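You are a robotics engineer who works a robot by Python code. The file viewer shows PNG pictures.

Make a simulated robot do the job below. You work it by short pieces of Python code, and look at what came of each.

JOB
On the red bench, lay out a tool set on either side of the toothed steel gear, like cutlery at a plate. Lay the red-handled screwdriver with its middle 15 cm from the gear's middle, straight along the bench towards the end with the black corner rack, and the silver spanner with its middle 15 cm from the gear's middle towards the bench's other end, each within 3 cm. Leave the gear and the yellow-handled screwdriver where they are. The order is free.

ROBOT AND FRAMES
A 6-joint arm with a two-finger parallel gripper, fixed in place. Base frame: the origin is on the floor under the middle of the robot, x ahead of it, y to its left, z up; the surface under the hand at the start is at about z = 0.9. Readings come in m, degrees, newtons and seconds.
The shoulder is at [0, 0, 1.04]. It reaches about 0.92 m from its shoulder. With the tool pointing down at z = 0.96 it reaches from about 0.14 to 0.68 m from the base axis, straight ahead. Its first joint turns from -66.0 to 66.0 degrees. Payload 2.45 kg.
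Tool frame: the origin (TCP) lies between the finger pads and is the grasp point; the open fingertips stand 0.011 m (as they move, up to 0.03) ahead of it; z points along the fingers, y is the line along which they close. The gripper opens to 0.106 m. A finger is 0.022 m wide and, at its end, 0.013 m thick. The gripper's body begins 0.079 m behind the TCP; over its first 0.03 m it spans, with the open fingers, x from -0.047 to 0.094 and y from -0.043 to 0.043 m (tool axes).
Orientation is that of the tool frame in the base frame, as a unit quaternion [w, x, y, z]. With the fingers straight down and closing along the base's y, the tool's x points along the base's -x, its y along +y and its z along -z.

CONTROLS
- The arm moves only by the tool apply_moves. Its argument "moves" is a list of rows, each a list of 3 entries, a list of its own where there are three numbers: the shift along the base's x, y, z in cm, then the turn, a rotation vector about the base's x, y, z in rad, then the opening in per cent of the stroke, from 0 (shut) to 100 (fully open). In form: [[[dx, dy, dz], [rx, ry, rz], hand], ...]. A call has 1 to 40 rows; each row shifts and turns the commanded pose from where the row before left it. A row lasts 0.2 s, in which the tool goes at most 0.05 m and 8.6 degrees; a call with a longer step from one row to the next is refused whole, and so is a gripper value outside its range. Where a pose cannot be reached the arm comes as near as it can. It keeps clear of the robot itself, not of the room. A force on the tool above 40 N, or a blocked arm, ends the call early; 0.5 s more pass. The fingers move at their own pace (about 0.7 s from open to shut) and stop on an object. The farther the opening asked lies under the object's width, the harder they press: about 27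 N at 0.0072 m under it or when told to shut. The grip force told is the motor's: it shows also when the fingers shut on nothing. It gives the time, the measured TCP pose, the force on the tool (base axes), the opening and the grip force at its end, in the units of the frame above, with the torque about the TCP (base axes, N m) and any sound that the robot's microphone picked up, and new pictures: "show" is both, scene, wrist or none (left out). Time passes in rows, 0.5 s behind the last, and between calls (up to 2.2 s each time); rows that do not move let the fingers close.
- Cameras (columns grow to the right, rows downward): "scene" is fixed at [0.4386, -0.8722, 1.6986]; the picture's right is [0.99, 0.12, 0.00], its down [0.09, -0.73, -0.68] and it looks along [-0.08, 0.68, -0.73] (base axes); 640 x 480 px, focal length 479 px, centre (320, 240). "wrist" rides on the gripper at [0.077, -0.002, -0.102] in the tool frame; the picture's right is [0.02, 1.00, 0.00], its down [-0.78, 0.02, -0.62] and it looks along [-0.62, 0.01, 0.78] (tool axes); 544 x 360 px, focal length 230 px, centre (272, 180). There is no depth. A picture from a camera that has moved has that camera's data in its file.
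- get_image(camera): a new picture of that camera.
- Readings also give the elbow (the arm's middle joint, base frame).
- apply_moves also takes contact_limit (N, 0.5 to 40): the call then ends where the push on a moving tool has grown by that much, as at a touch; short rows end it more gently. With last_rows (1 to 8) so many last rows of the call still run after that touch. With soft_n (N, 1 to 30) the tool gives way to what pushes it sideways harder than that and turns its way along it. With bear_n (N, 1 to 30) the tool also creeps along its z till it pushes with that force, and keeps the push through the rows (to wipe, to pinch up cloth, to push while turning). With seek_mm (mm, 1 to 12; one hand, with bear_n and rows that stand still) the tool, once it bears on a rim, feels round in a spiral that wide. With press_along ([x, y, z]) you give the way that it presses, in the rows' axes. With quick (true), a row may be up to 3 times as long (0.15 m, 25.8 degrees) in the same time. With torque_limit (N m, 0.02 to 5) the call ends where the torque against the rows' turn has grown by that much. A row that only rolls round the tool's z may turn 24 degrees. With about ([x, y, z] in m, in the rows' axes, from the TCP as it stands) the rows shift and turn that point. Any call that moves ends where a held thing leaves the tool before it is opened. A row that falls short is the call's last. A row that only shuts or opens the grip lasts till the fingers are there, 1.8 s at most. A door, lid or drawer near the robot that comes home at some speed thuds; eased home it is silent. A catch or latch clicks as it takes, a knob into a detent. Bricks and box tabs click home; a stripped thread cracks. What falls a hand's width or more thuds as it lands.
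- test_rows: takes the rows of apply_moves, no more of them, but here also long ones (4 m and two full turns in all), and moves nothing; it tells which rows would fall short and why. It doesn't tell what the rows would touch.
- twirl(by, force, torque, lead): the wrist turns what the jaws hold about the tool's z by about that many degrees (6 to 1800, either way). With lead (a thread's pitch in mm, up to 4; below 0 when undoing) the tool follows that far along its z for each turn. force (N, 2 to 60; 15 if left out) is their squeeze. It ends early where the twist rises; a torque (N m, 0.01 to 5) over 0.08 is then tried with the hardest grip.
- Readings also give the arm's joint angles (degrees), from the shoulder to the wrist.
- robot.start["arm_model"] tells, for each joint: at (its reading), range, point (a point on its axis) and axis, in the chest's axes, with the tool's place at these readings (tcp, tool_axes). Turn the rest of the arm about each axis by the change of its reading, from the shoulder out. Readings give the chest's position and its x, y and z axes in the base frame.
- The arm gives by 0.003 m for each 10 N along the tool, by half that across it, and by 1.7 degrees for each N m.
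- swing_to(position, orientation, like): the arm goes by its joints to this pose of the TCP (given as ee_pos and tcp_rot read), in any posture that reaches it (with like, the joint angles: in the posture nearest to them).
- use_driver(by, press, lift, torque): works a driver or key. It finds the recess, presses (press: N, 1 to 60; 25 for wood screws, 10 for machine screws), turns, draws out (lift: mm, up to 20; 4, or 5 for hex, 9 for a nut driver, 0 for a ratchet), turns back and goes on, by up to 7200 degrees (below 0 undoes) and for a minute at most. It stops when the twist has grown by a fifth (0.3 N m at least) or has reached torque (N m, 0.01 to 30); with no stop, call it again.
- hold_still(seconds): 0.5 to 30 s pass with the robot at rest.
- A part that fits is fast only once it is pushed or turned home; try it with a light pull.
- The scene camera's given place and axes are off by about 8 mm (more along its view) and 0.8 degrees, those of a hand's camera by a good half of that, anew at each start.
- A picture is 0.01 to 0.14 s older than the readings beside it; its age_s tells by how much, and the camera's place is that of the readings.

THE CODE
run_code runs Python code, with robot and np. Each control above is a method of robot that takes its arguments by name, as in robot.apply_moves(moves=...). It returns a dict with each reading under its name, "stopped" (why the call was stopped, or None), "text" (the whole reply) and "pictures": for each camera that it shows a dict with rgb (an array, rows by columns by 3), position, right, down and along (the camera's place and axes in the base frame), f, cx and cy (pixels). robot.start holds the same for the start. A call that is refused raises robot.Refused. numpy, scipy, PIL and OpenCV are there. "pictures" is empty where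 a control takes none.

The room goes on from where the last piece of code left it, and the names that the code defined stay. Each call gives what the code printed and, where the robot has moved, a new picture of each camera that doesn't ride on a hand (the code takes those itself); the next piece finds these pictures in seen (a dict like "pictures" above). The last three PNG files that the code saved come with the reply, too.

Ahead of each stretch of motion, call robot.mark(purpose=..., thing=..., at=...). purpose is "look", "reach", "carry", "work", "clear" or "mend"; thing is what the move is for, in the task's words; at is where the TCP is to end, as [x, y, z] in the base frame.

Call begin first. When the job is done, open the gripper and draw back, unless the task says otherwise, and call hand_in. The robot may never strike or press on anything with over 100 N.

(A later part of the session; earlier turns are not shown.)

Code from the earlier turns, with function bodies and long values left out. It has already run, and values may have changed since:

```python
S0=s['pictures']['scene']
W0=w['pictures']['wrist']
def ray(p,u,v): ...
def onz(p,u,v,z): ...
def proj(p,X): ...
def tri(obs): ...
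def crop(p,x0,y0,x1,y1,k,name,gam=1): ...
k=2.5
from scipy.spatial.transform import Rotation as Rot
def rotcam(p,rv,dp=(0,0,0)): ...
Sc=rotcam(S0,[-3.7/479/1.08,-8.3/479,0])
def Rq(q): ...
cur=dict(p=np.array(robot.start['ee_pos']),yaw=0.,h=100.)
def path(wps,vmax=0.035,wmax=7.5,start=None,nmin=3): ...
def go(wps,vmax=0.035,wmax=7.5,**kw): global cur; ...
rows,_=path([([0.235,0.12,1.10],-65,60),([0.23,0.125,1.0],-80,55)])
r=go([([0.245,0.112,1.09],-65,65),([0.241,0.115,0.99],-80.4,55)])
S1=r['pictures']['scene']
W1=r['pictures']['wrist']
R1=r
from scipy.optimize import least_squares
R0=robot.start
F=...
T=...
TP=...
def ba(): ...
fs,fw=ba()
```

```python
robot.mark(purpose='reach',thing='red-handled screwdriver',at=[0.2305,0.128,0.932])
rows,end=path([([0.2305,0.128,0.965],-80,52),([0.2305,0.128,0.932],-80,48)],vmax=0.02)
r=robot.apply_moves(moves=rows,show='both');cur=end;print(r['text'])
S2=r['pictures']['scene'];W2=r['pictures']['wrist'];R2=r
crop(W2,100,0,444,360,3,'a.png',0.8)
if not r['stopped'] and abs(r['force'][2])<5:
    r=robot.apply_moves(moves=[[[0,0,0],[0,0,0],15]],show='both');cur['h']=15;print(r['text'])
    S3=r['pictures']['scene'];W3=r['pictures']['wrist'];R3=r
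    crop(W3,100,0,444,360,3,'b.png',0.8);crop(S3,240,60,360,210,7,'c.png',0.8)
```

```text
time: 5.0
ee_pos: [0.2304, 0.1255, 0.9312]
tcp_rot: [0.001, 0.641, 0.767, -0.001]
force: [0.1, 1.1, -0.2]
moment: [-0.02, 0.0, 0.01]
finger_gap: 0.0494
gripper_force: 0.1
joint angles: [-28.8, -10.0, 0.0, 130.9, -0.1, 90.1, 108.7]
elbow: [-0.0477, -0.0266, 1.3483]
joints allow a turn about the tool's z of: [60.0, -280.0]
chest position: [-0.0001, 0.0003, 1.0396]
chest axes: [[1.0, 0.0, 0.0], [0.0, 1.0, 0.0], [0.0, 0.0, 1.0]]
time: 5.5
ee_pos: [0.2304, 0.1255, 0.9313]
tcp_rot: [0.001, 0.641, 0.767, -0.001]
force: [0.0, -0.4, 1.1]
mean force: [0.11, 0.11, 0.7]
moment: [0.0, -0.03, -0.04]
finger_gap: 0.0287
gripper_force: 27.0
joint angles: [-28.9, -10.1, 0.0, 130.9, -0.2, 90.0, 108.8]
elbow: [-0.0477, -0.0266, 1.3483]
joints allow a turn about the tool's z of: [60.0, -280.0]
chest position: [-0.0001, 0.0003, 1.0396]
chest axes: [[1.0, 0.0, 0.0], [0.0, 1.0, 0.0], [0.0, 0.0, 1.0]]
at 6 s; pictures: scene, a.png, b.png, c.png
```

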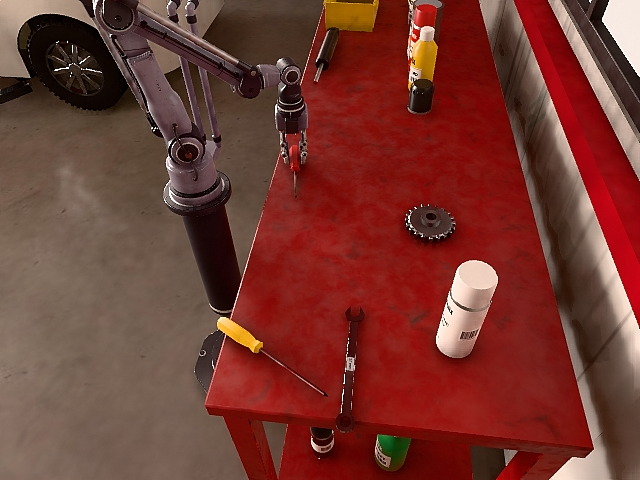

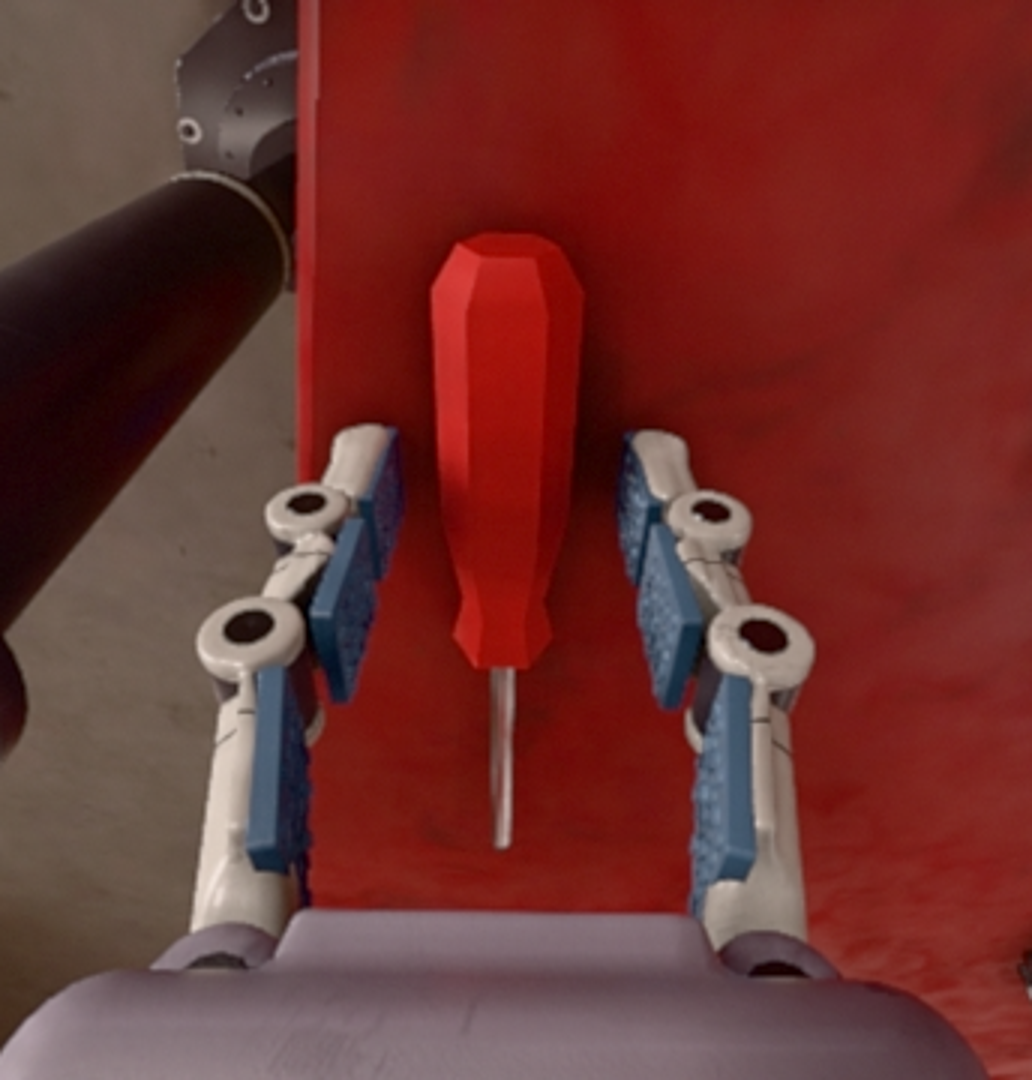

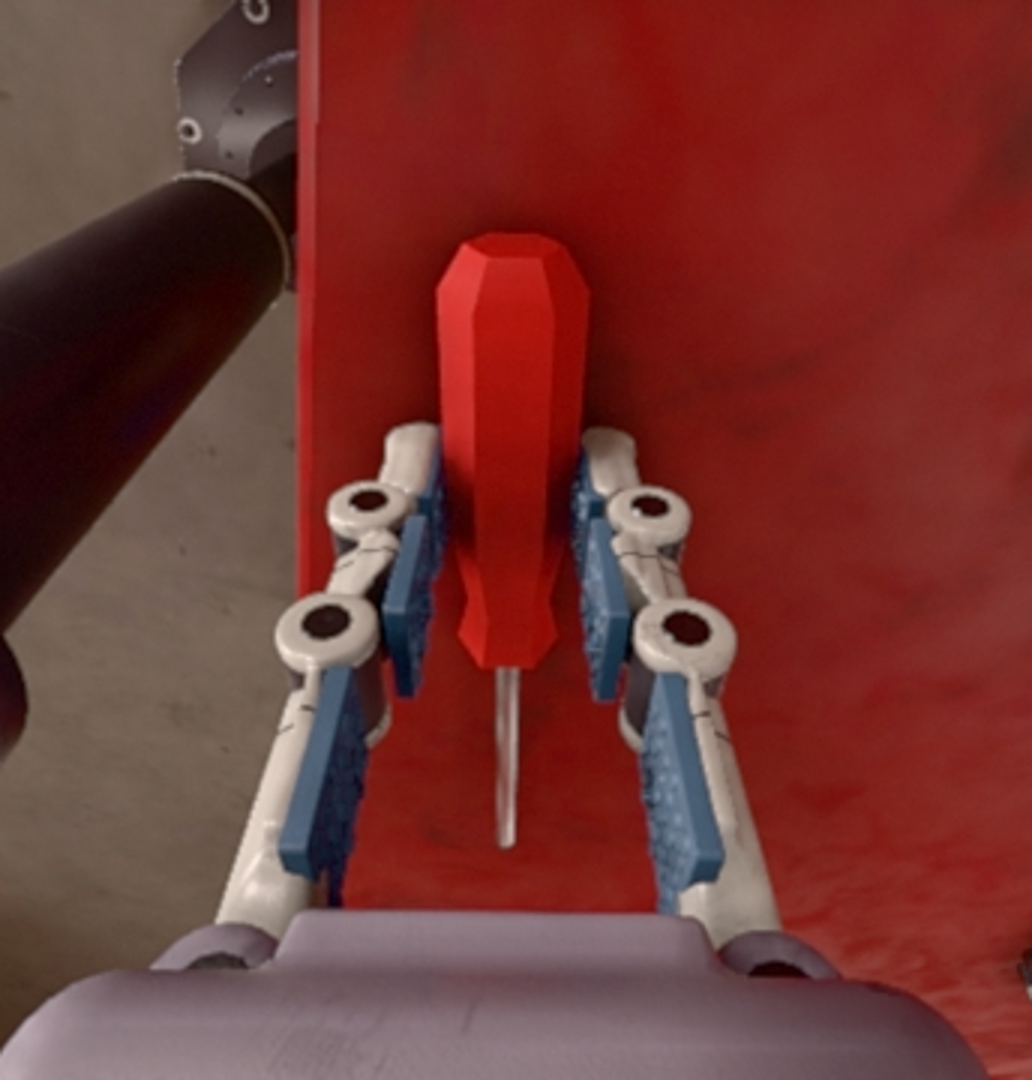

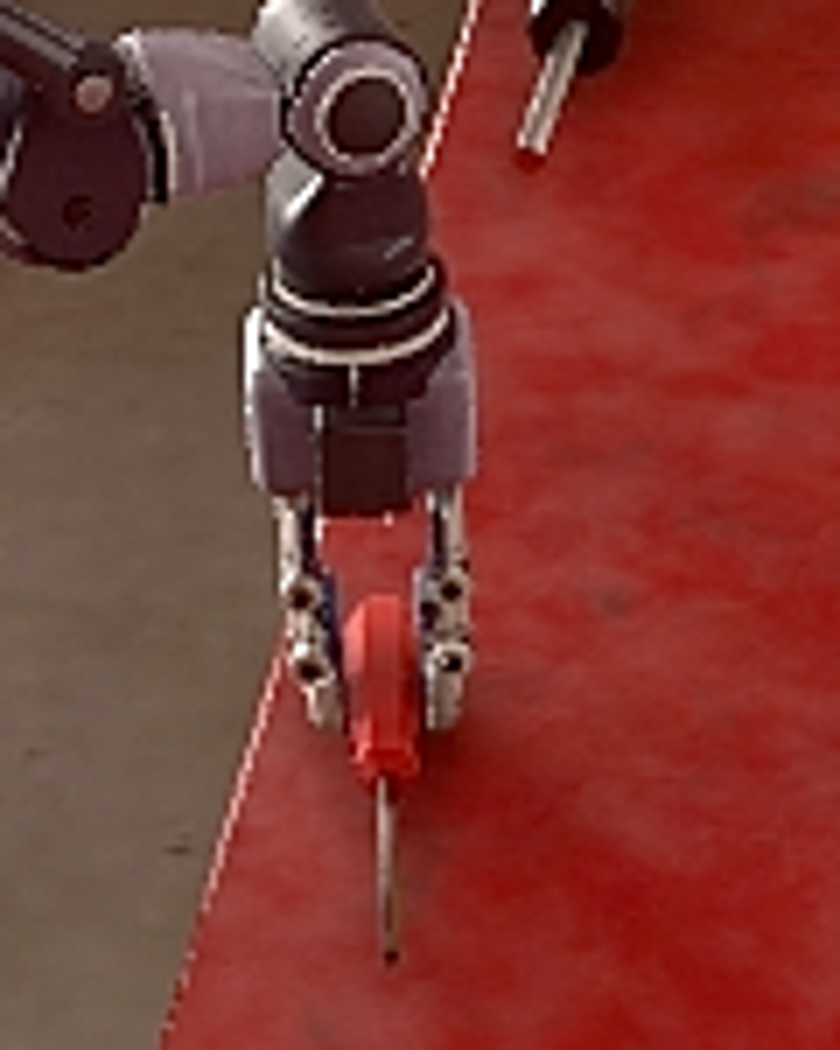

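```python
tgt=[0.528,0.075,0.931]
robot.mark(purpose='carry',thing='red-handled screwdriver',at=tgt)
r=go([([0.2305,0.128,1.0],-80,15),([0.528,0.075,1.0],0,15),([0.528,0.075,0.942],0,15)])
S4=r['pictures']['scene'];W4=r['pictures']['wrist'];R4=r
crop(W4,0,0,544,360,3,'a.png',0.8);crop(S4,350,100,490,255,7,'b.png',0.8)
```

```text
time: 8.8
ee_pos: [0.529, 0.0757, 0.9429]
tcp_rot: [0.001, -0.002, 1.0, 0.0]
force: [0.5, -0.6, -0.7]
moment: [-0.01, -0.02, 0.0]
finger_gap: 0.0287
gripper_force: 26.6
joint angles: [-8.1, 34.4, 0.0, 116.5, -0.1, 89.8, 7.9]
elbow: [0.1748, 0.0258, 1.2978]
joints allow a turn about the tool's z of: [160.0, -180.0]
chest position: [-0.0001, 0.0003, 1.0396]
chest axes: [[1.0, 0.0, 0.0], [0.0, 1.0, 0.0], [0.0, 0.0, 1.0]]
at 9 s; pictures: scene, a.png, b.png
```

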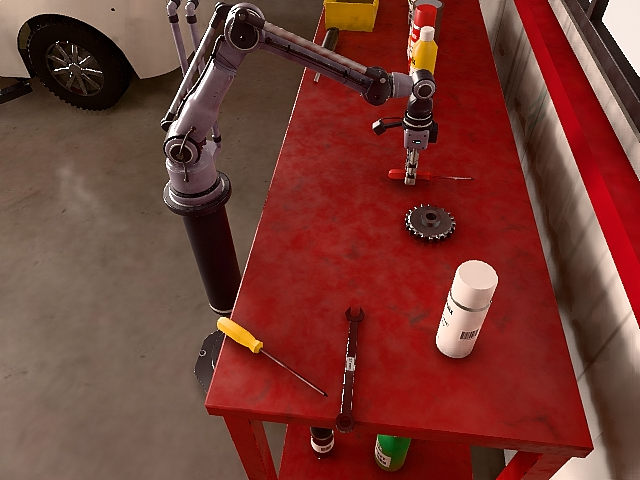

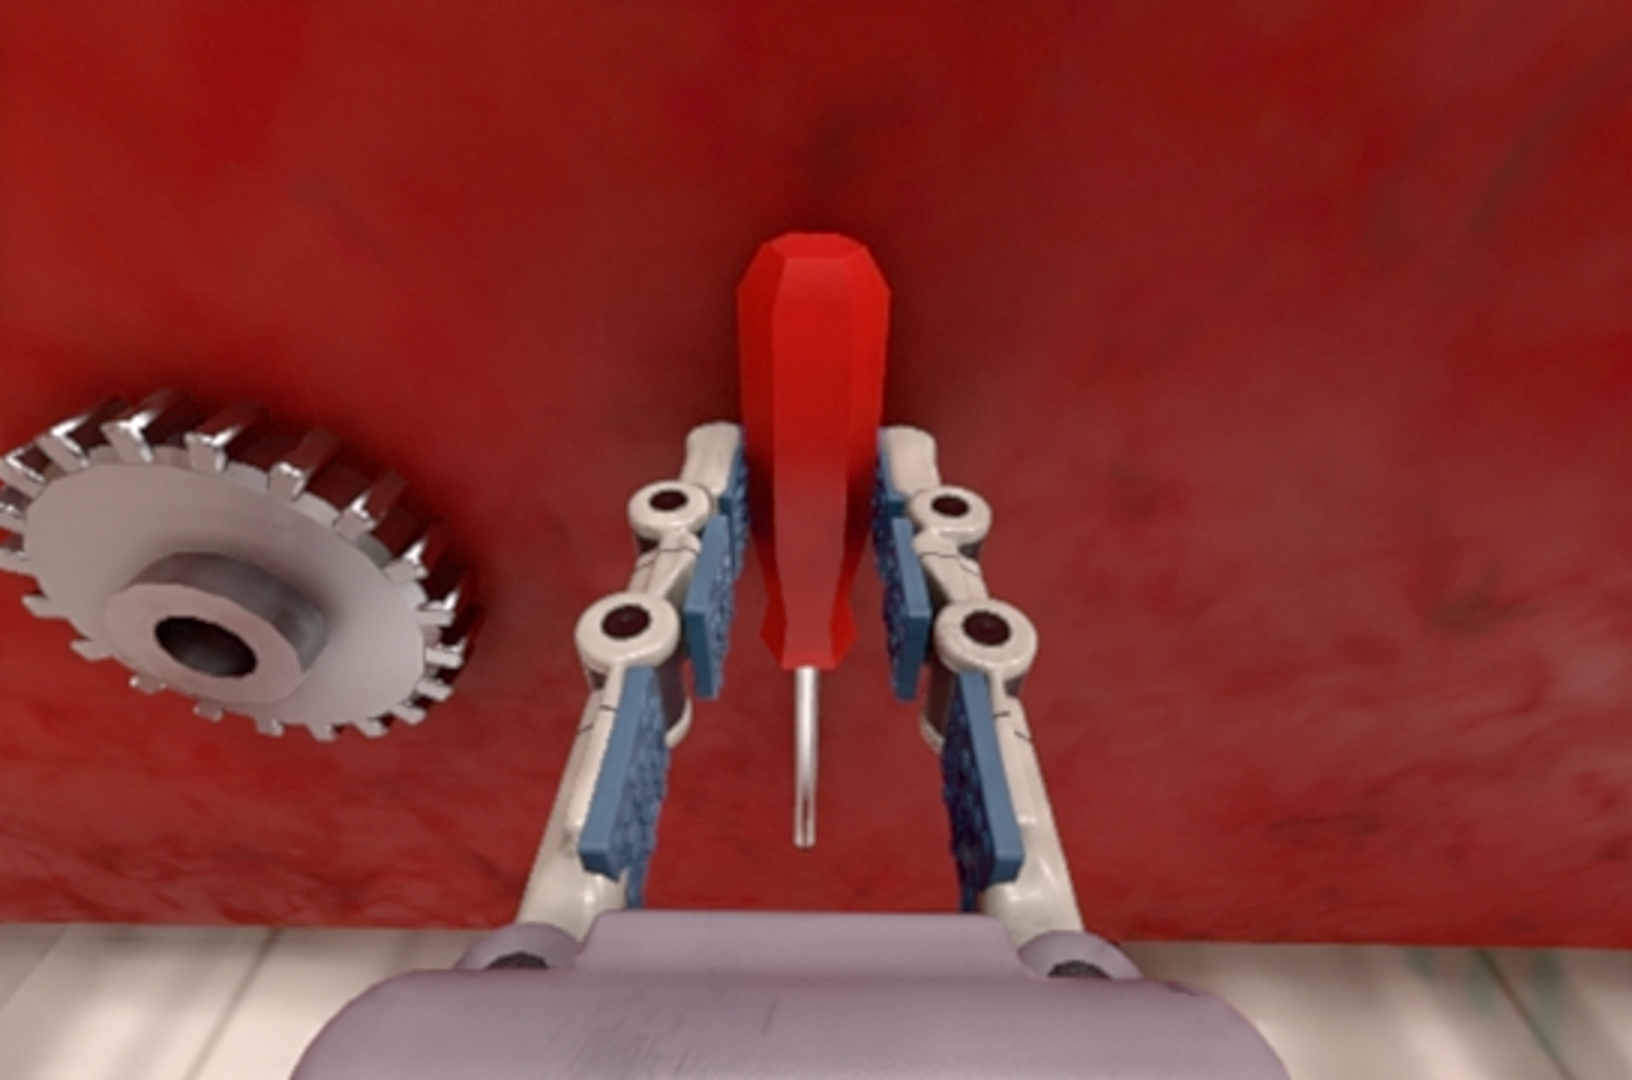

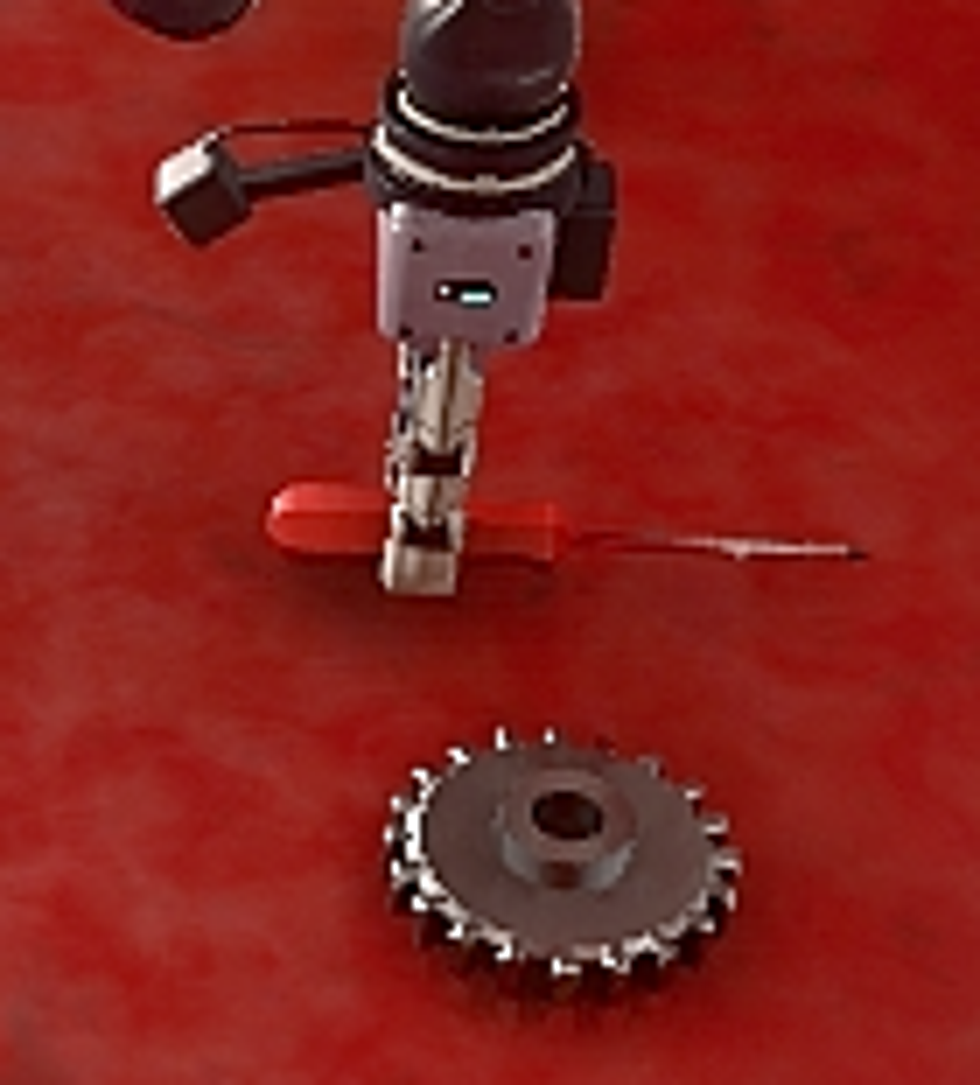

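```python
F['hole'].append((W4,'w',206/3,647/3))
F['necktop'].append((W2,'w',100+503/3,668/3))
F['shtop'].append((W2,'w',100+508/3,315/3))
F['shtop']=F['shtop'][1:]
F['shl']=[(W1,'w',722/3,150/3),(W2,'w',100+431/3,293/3)]
F['shr']=[(W1,'w',840/3,152/3),(W2,'w',100+585/3,295/3)]
F['nl']=[(W1,'w',745/3,467/3),(W2,'w',100+454/3,635/3)]
F['nr']=[(W1,'w',828/3,468/3),(W2,'w',100+552/3,636/3)]
fs,fw=ba()
a=onz(fs(S4),350+266/7,100+518/7,.924);b=onz(fs(S4),350+872/7,100+553/7,.924);print(a,b,(a+b)/2)
for n,(u,v) in dict(jA=(404,92),jB=(326,89),ringend=(278,1097),ringc=(283,1012),label=(323,550),l=(290,550),r=(358,552),l2=(250,920),r2=(330,920),l3=(320,220),r3=(386,222),ytip=(147,812)).items(): print(n,onz(fs(S0),310+u/8,295+v/8,.905))
print('can base',onz(fs(S0),1135/2.5,860/2.5,.9),[onz(fs(S0),1191/2.5,687/2.5,z) for z in (1.06,1.08,1.1)])
```

```text
cam [-0.0085 -0.0183  0.0059 -0.0016  0.0003  0.0032  0.0109 -0.0005 -0.0002
  0.0013 -0.0049 -0.0077] rms 0.49479950851829274 max 2.1967214123708514
tip [ 0.2569 -0.0246  0.9105] [0.0009 0.0013 0.0021]
hole [ 0.5759 -0.0747  0.9279] [0.0017 0.0021 0.0021]
jawA [ 0.4354 -0.318   0.9011] [0.002  0.0029 0.0028]
jawB [ 0.4157 -0.3187  0.9001] [0.0019 0.0028 0.0028]
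necktop [0.2385 0.0803 0.9193] [0.0006 0.0014 0.0019]
shtop [0.2225 0.1708 0.9232] [0.0004 0.0011 0.0034]
shl [0.2084 0.1656 0.9049] [0.0005 0.0013 0.0043]
shr [0.2371 0.1707 0.9045] [0.0008 0.0012 0.0044]
nl [0.2254 0.0792 0.9091] [0.0006 0.0028 0.0035]
nr [0.2511 0.0834 0.9086] [0.0009 0.0027 0.0035]
t0 [0.0107 0.0531 0.011 ] [0.0004 0.0005 0.001 ]
t1 [0.0097 0.0299 0.0305] [0.0004 0.0004 0.0013]
d1 [ 0.0111  0.0427 -0.0011] [0.0016 0.001  0.0025]
m1 [ 0.0109  0.0434 -0.0334] [0.0017 0.001  0.002 ]
[0.4764 0.0711 0.924 ] [0.6877 0.0739 0.924 ] [0.582  0.0725 0.924 ]
jA [ 0.4351 -0.3208  0.905 ]
jB [ 0.4159 -0.3221  0.905 ]
ringend [ 0.4263 -0.5709  0.905 ]
ringc [ 0.4258 -0.5533  0.905 ]
label [ 0.4254 -0.4474  0.905 ]
l [ 0.418  -0.4483  0.905 ]
r [ 0.4333 -0.447   0.905 ]
l2 [ 0.4171 -0.5347  0.905 ]
r2 [ 0.4339 -0.5327  0.905 ]
l3 [ 0.4175 -0.3602  0.905 ]
r3 [ 0.4334 -0.359   0.905 ]
ytip [ 0.3928 -0.5135  0.905 ]
can base [ 0.6144 -0.382   0.9   ] [array([ 0.624 , -0.3427,  1.06  ]), array([ 0.6182, -0.3593,  1.08  ]), array([ 0.6123, -0.3759,  1.1   ])]
at 9 s; pictures: none, as the robot has not moved
```

```python
r=robot.apply_moves(moves=[[[-0.1,0,-0.5],[0,0,0],15],[[0,0,-0.4],[0,0,0],15],[[0,0,-0.2],[0,0,0],15],[[0,0,-0.1],[0,0,0],15],[[0,0,-0.08],[0,0,0],15]],contact_limit=4,show='both')
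print(r['text'])
crop(r['pictures']['wrist'],0,0,544,360,2,'a.png',0.8)
```

```text
time: 10.3
ee_pos: [0.5285, 0.0735, 0.932]
tcp_rot: [0.001, -0.001, 1.0, 0.0]
force: [-0.2, -0.2, 0.5]
moment: [0.02, -0.01, -0.02]
finger_gap: 0.0287
gripper_force: 27.5
joint angles: [-8.0, 34.9, 0.0, 118.4, -0.1, 89.8, 7.9]
elbow: [0.176, 0.025, 1.2953]
joints allow a turn about the tool's z of: [160.0, -180.0]
chest position: [-0.0001, 0.0003, 1.0396]
chest axes: [[1.0, 0.0, 0.0], [0.0, 1.0, 0.0], [0.0, 0.0, 1.0]]
stopped in row 5: the force on the tool changed by as much as was asked; the commanded pose now lies on the row's line, as far along as the tool got
at 10 s; pictures: scene, a.png
```

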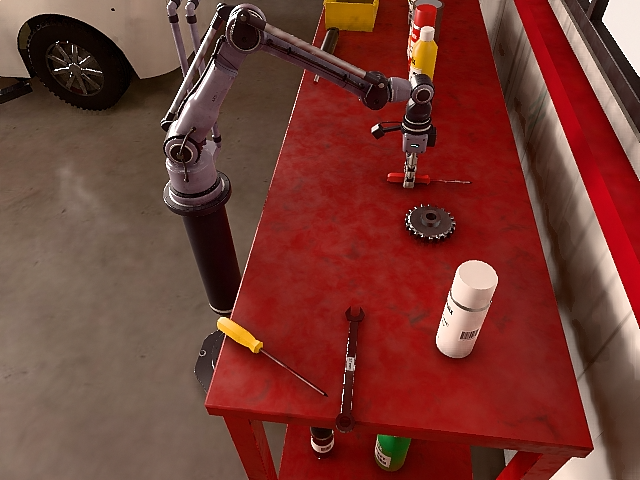

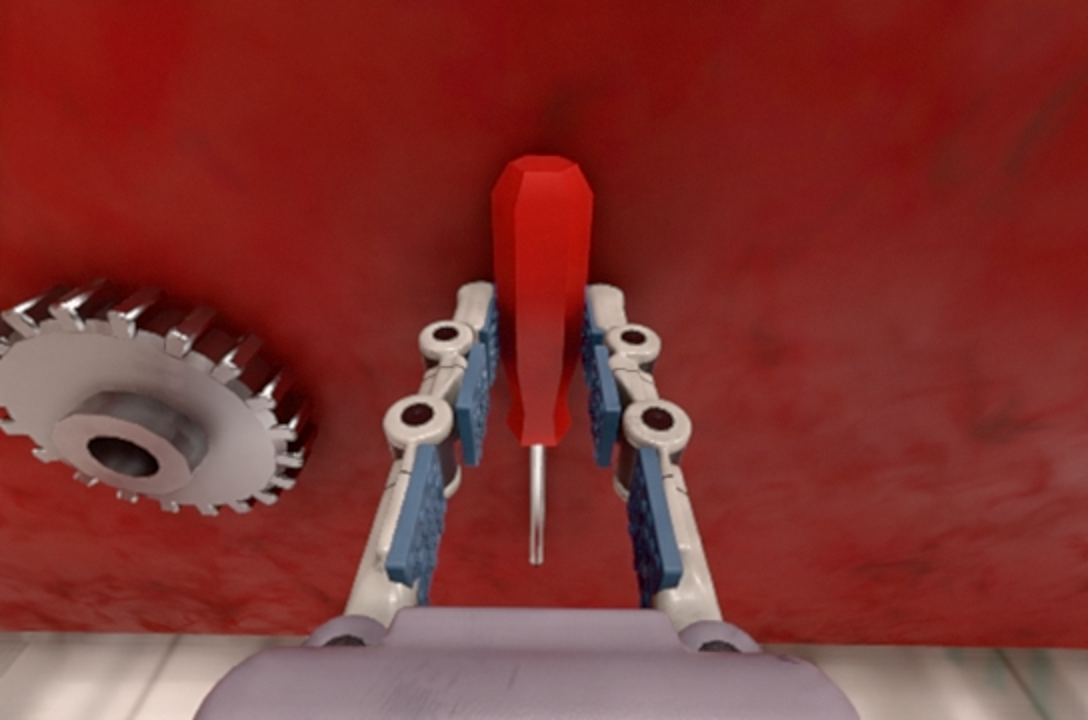

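```python
cur=dict(p=np.array([0.527,0.075,0.932]),yaw=0.,h=45.)
rows1,end1=path([([0.527,0.075,0.985],0,45)],vmax=0.03)
rows2,end2=path([([0.51,0.03,1.03],-8,45),([0.4255,-0.40,1.03],-85,40),([0.4255,-0.447,0.975],-90,40)],vmax=0.042,start=end1)
print(robot.test_rows(moves=rows1+rows2+[[[0,0,-4.5],[0,0,0],40]])['text'])
robot.mark(purpose='clear',thing='red-handled screwdriver',at=[0.527,0.075,0.985])
r=robot.apply_moves(moves=[[[0,0,0],[0,0,0],45]]+rows1,show='wrist');cur=end1;print(r['ee_pos'],r['finger_gap'],r['stopped'])
W5=r['pictures']['wrist'];crop(W5,0,0,544,360,2,'c.png',0.8)
if not r['stopped']:
    robot.mark(purpose='reach',thing='silver spanner',at=[0.4255,-0.447,0.931])
    r=robot.apply_moves(moves=rows2,show='both');cur=end2;print(r['text'])
    S6=r['pictures']['scene'];W6=r['pictures']['wrist'];R6=r
    crop(W6,0,0,544,360,3,'a.png',0.8);crop(S6,290,270,420,445,6,'b.png',0.8)
```

```text
every row is in reach
[0.5271, 0.0739, 0.9858] 0.0474 None
time: 15.6
ee_pos: [0.427, -0.449, 0.9746]
tcp_rot: [-0.001, 0.707, 0.708, -0.002]
force: [0.5, -0.1, -0.5]
moment: [-0.01, 0.02, 0.0]
finger_gap: 0.0442
gripper_force: 0.1
joint angles: [46.4, 48.8, 0.0, 98.8, -0.1, 90.0, 43.6]
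elbow: [0.1641, -0.1707, 1.239]
joints allow a turn about the tool's z of: [120.0, -210.0]
chest position: [-0.0001, 0.0003, 1.0396]
chest axes: [[1.0, 0.0, 0.0], [0.0, 1.0, 0.0], [0.0, 0.0, 1.0]]
at 16 s; pictures: scene, c.png, a.png, b.png
```

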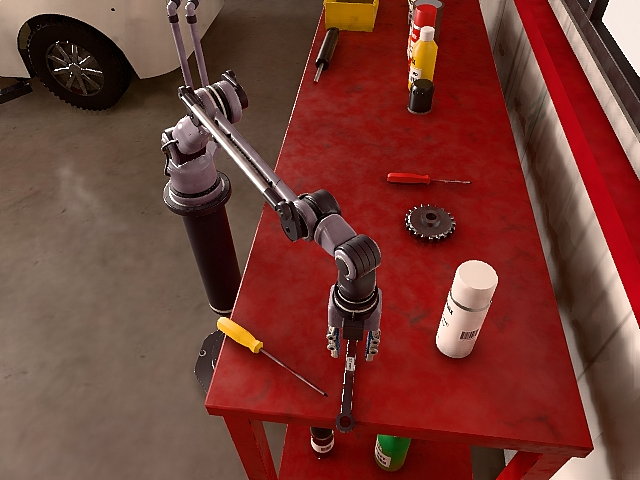

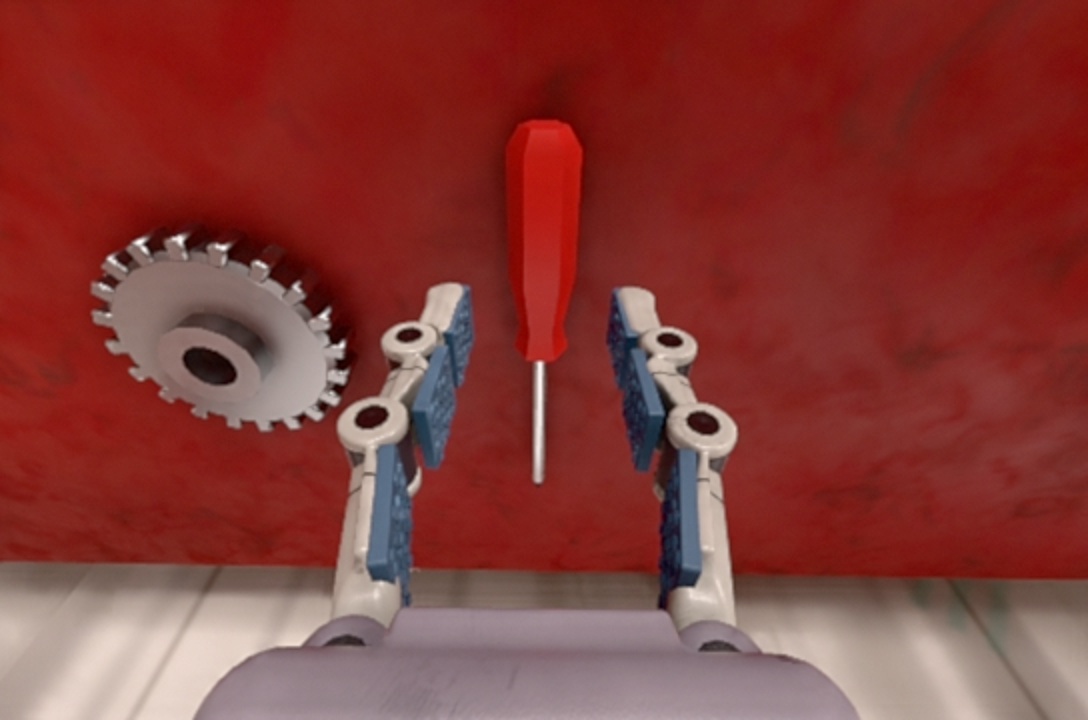

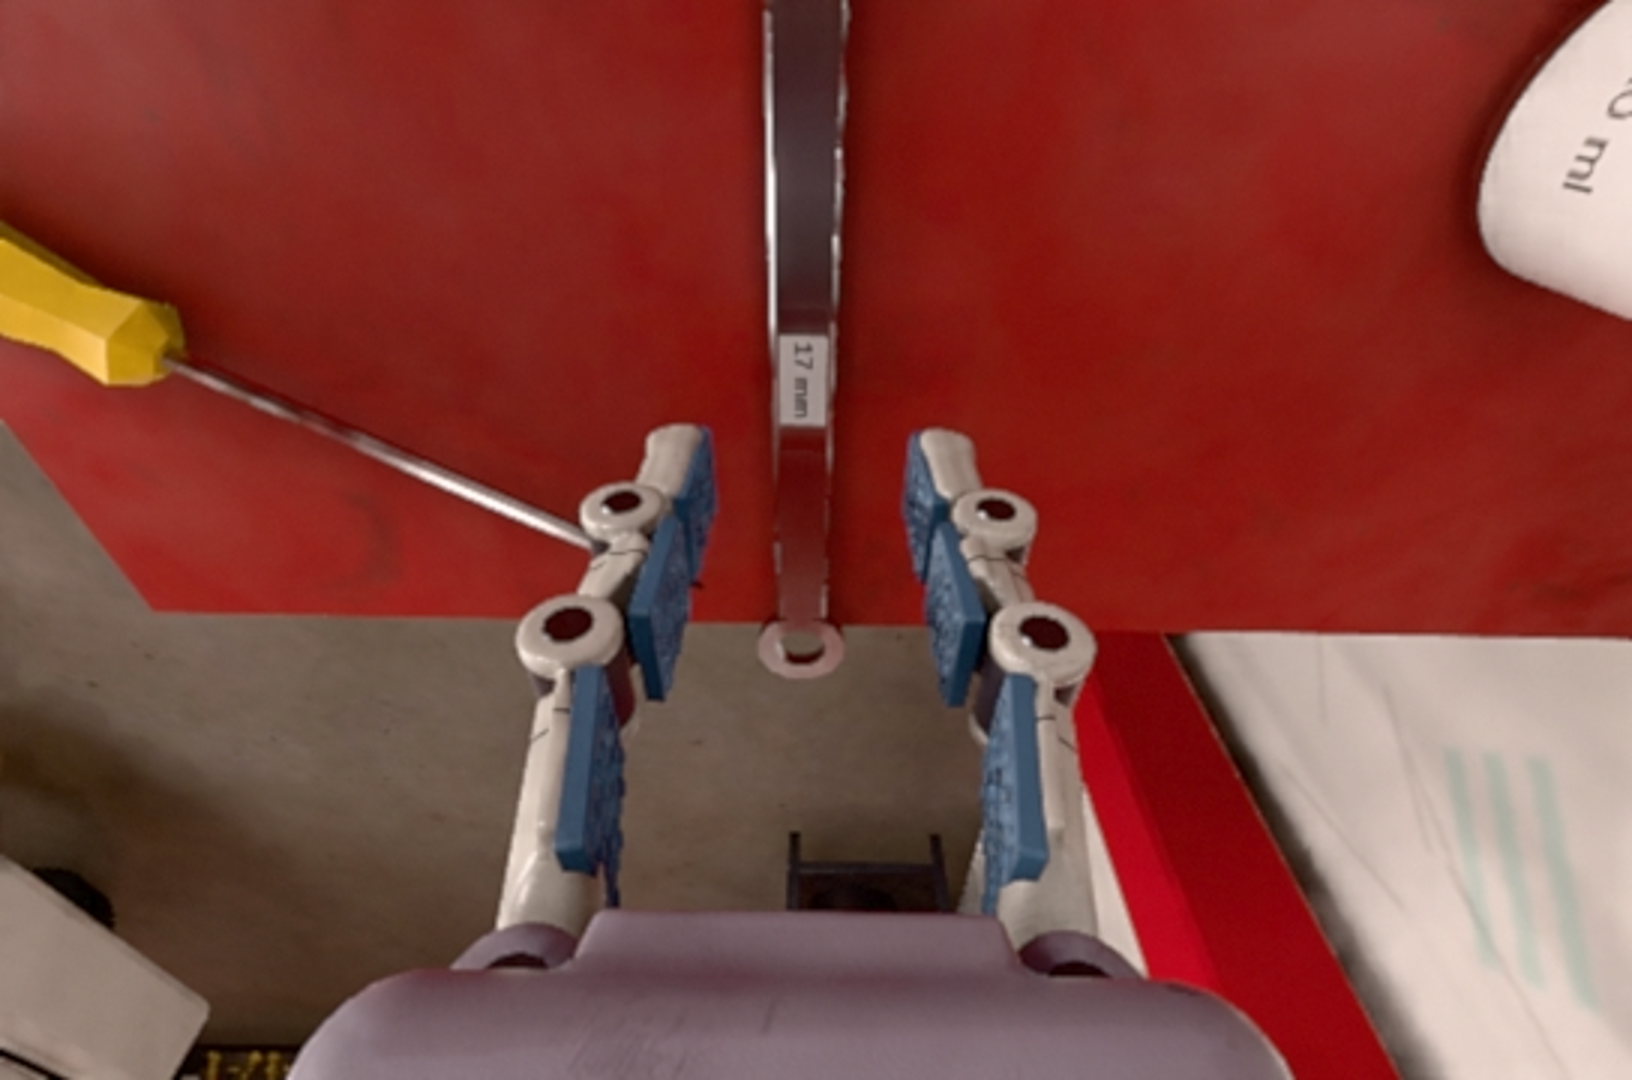

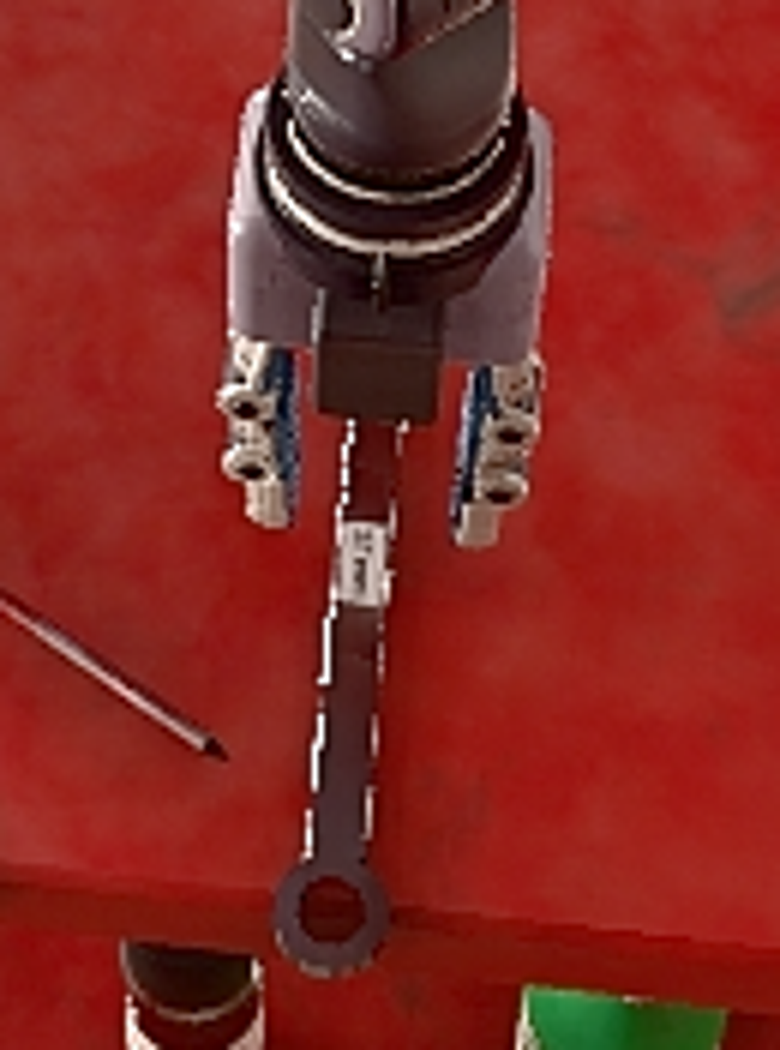

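```python
for u,v in [(794,832),(935,835),(230,1045),(1185,635),(1400,980),(985,800),(960,905)]: print((u,v),onz(fw(W6),u/3,v/3,0))
crop(W6,230,250,370,320,10,'a.png',0.5)
crop(S6,280,0,520,100,6,'b.png',0.6)
for n,(u,v) in dict(label=(803,380),ring=(801,648),l=(773,380),r=(834,380),l0=(763,20),r0=(849,20)).items(): print(n,onz(fw(W6),u/3,v/3,.905))
```

```text
(794, 832) [ 0.3948 -2.2914  0.    ]
(935, 835) [ 0.8117 -2.2982  0.    ]
(230, 1045) [-2.2054 -4.2038  0.    ]
(1185, 635) [ 1.2596 -1.45    0.    ]
(1400, 980) [ 2.7502 -3.3197  0.    ]
(985, 800) [ 0.9281 -2.1103  0.    ]
(960, 905) [ 0.9504 -2.739   0.    ]
label [ 0.4243 -0.4435  0.905 ]
ring [ 0.4243 -0.5486  0.905 ]
l [ 0.4162 -0.4436  0.905 ]
r [ 0.4328 -0.4433  0.905 ]
l0 [ 0.4156 -0.3653  0.905 ]
r0 [ 0.4331 -0.365   0.905 ]
at 16 s; pictures: a.png, b.png
```

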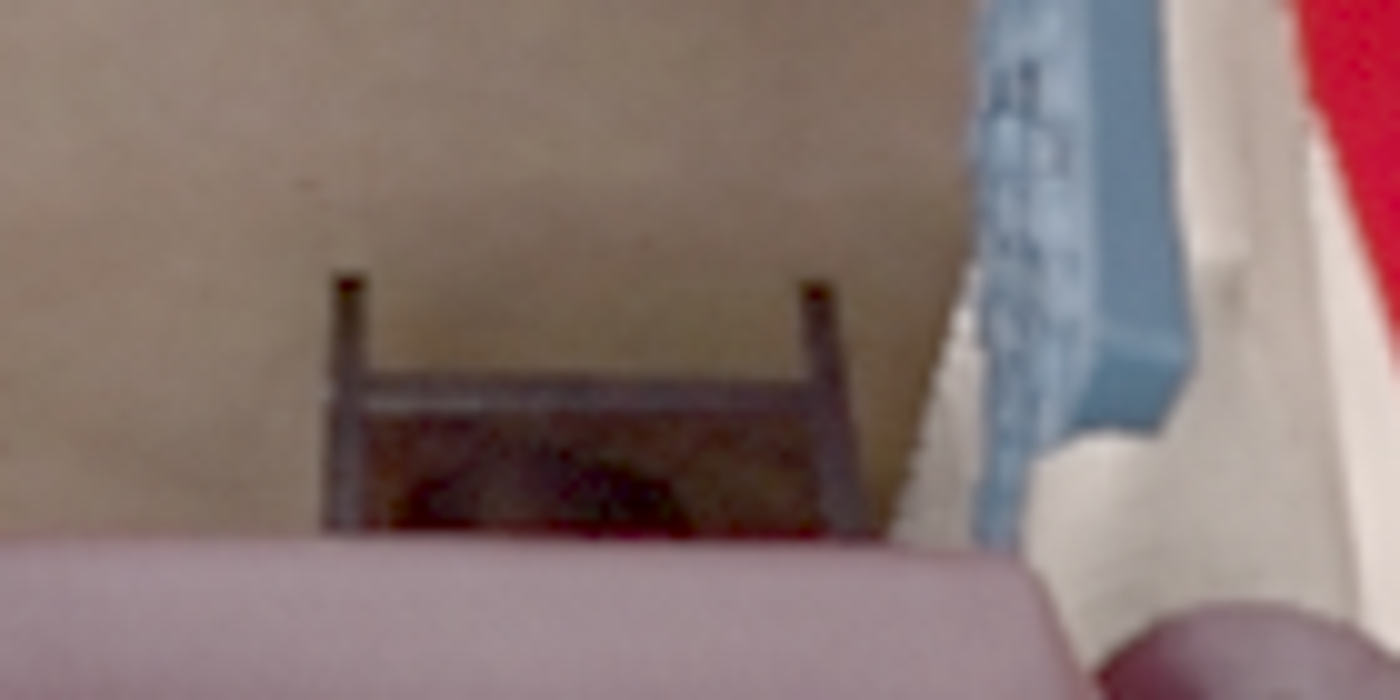

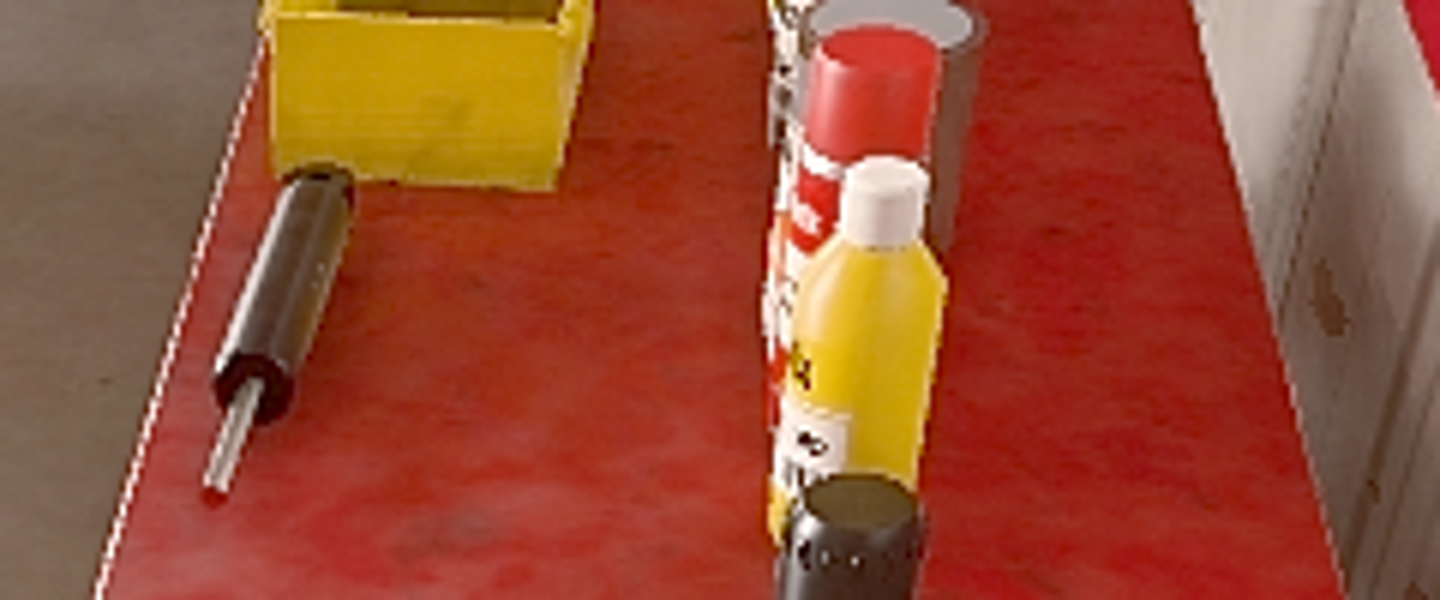

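```python
robot.mark(purpose='reach',thing='silver spanner',at=[0.4245,-0.445,0.930])
rows=[[[-0.1,0.1,-1.2],[0,0,0],36],[[-0.05,0.1,-1.6],[0,0,0],32],[[0,0,-1.0],[0,0,0],32]]+[[[0,0,-0.2],[0,0,0],32]]*2+[[[0,0,-0.12],[0,0,0],32]]*8
r=robot.apply_moves(moves=rows,contact_limit=4,show='both');print(r['text'])
crop(r['pictures']['wrist'],100,0,444,360,3,'a.png',0.8)
```

```text
time: 19.0
ee_pos: [0.423, -0.4464, 0.9297]
tcp_rot: [0.0, 0.707, 0.708, -0.002]
force: [-0.2, 0.6, 0.7]
moment: [0.0, 0.0, -0.02]
finger_gap: 0.034
gripper_force: 0.2
joint angles: [46.5, 50.1, 0.0, 107.0, -0.1, 90.0, 43.6]
elbow: [0.1626, -0.1755, 1.2404]
joints allow a turn about the tool's z of: [120.0, -210.0]
chest position: [-0.0001, 0.0003, 1.0396]
chest axes: [[1.0, 0.0, 0.0], [0.0, 1.0, 0.0], [0.0, 0.0, 1.0]]
stopped in row 10: the force on the tool changed by as much as was asked; the commanded pose now lies on the row's line, as far along as the tool got
at 19 s; pictures: scene, a.png
```

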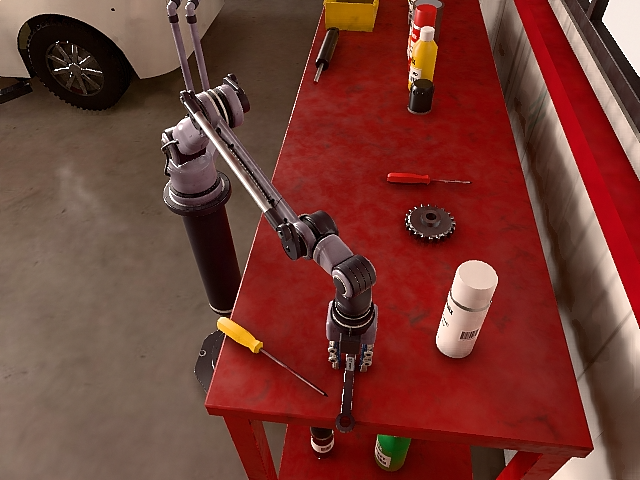

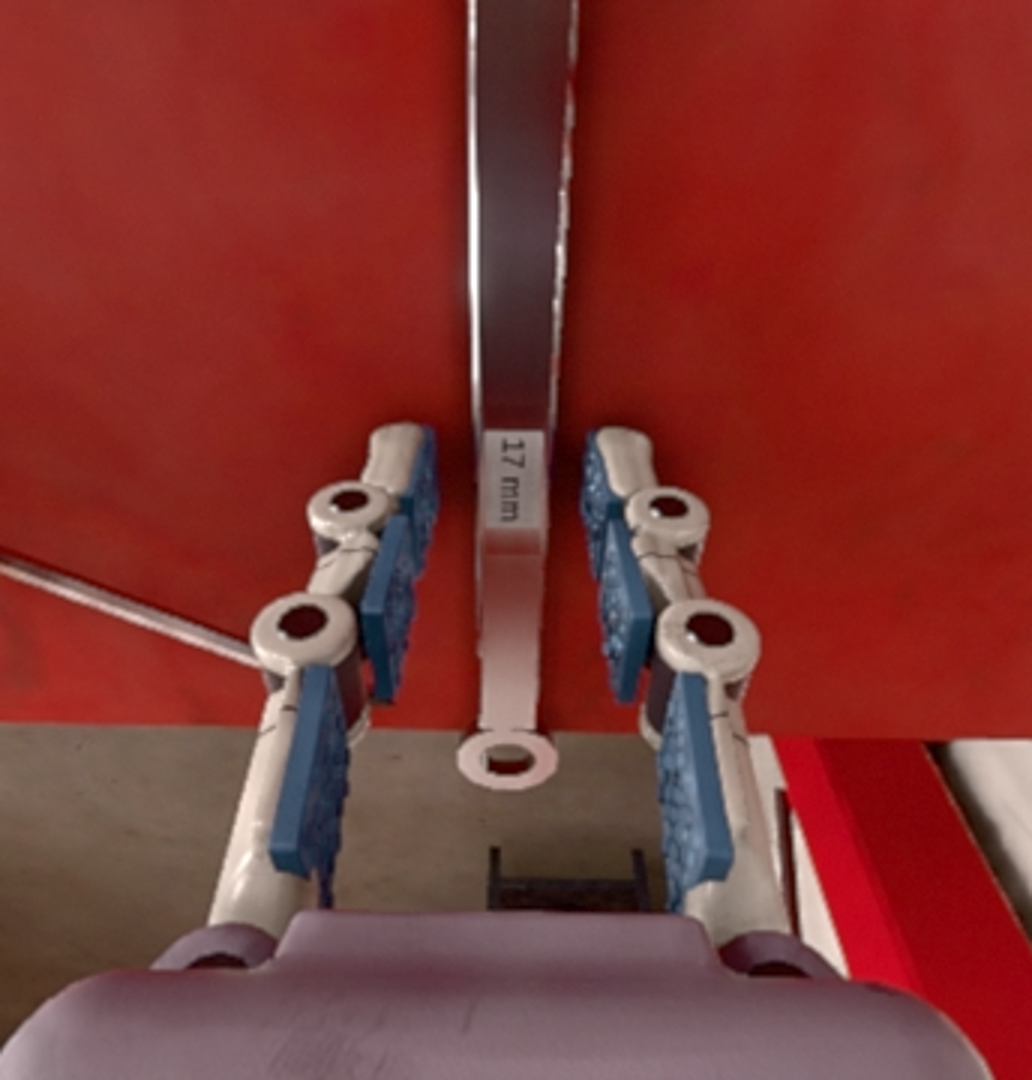

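```python
r=robot.apply_moves(moves=[[[0,0,0.04],[0,0,0],24],[[0,0,0],[0,0,0],0]],show='both');print(r['text'])
R7=r;W7=r['pictures']['wrist'];S7=r['pictures']['scene']
crop(W7,100,0,444,360,3,'a.png',0.8)
Rt=Rq(R7['tcp_rot']);wc=fw(W7)
def camat(p,R):
    D=R*Rt.inv();q=dict(wc)
    for n in ('right','down','along'): q[n]=D.apply(wc[n])
    q['position']=np.array(p)+D.apply(wc['position']-R7['ee_pos']);return q
Rdown=Rq([0,0,1,0])
for yaw,tilt in [(0,45),(20,30),(30,25),(35,25),(40,20),(45,20),(40,25),(50,15),(50,25)]:
    R=Rot.from_rotvec([np.radians(tilt),0,0])*Rot.from_euler('z',yaw,degrees=True)*Rdown
    c=camat([0.48,-0.17,1.05],R)
    print(yaw,tilt,[np.round(proj(c,X)).astype(int).tolist() for X in ([.2,1.7,.9],[.8,1.7,.9],[.8,1.7,1.2],[.5,2.2,1.2],[.5,2.2,1.6])])
```

```text
time: 19.9
ee_pos: [0.4231, -0.4464, 0.9298]
tcp_rot: [0.0, 0.707, 0.708, -0.002]
force: [0.0, 0.3, -0.3]
moment: [0.01, 0.02, 0.04]
finger_gap: 0.0175
gripper_force: 26.7
joint angles: [46.5, 50.1, 0.0, 107.0, -0.1, 90.0, 43.6]
elbow: [0.1626, -0.1755, 1.2404]
joints allow a turn about the tool's z of: [120.0, -210.0]
chest position: [-0.0001, 0.0003, 1.0396]
chest axes: [[1.0, 0.0, 0.0], [0.0, 1.0, 0.0], [0.0, 0.0, 1.0]]
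0 45 [[525, -42], [460, 87], [521, 98], [562, 31], [670, 38]]
20 30 [[577, 98], [475, 184], [525, 220], [585, 177], [679, 227]]
30 25 [[558, 164], [454, 228], [496, 270], [555, 239], [631, 301]]
35 25 [[530, 183], [433, 237], [468, 280], [523, 253], [585, 314]]
40 20 [[530, 223], [428, 268], [460, 316], [518, 294], [580, 366]]
45 20 [[501, 237], [405, 275], [433, 323], [486, 304], [537, 374]]
40 25 [[505, 200], [412, 246], [442, 288], [493, 265], [545, 325]]
50 15 [[495, 276], [396, 305], [421, 359], [477, 345], [526, 426]]
50 25 [[458, 225], [373, 258], [394, 301], [440, 284], [475, 341]]
at 20 s; pictures: scene, a.png
```

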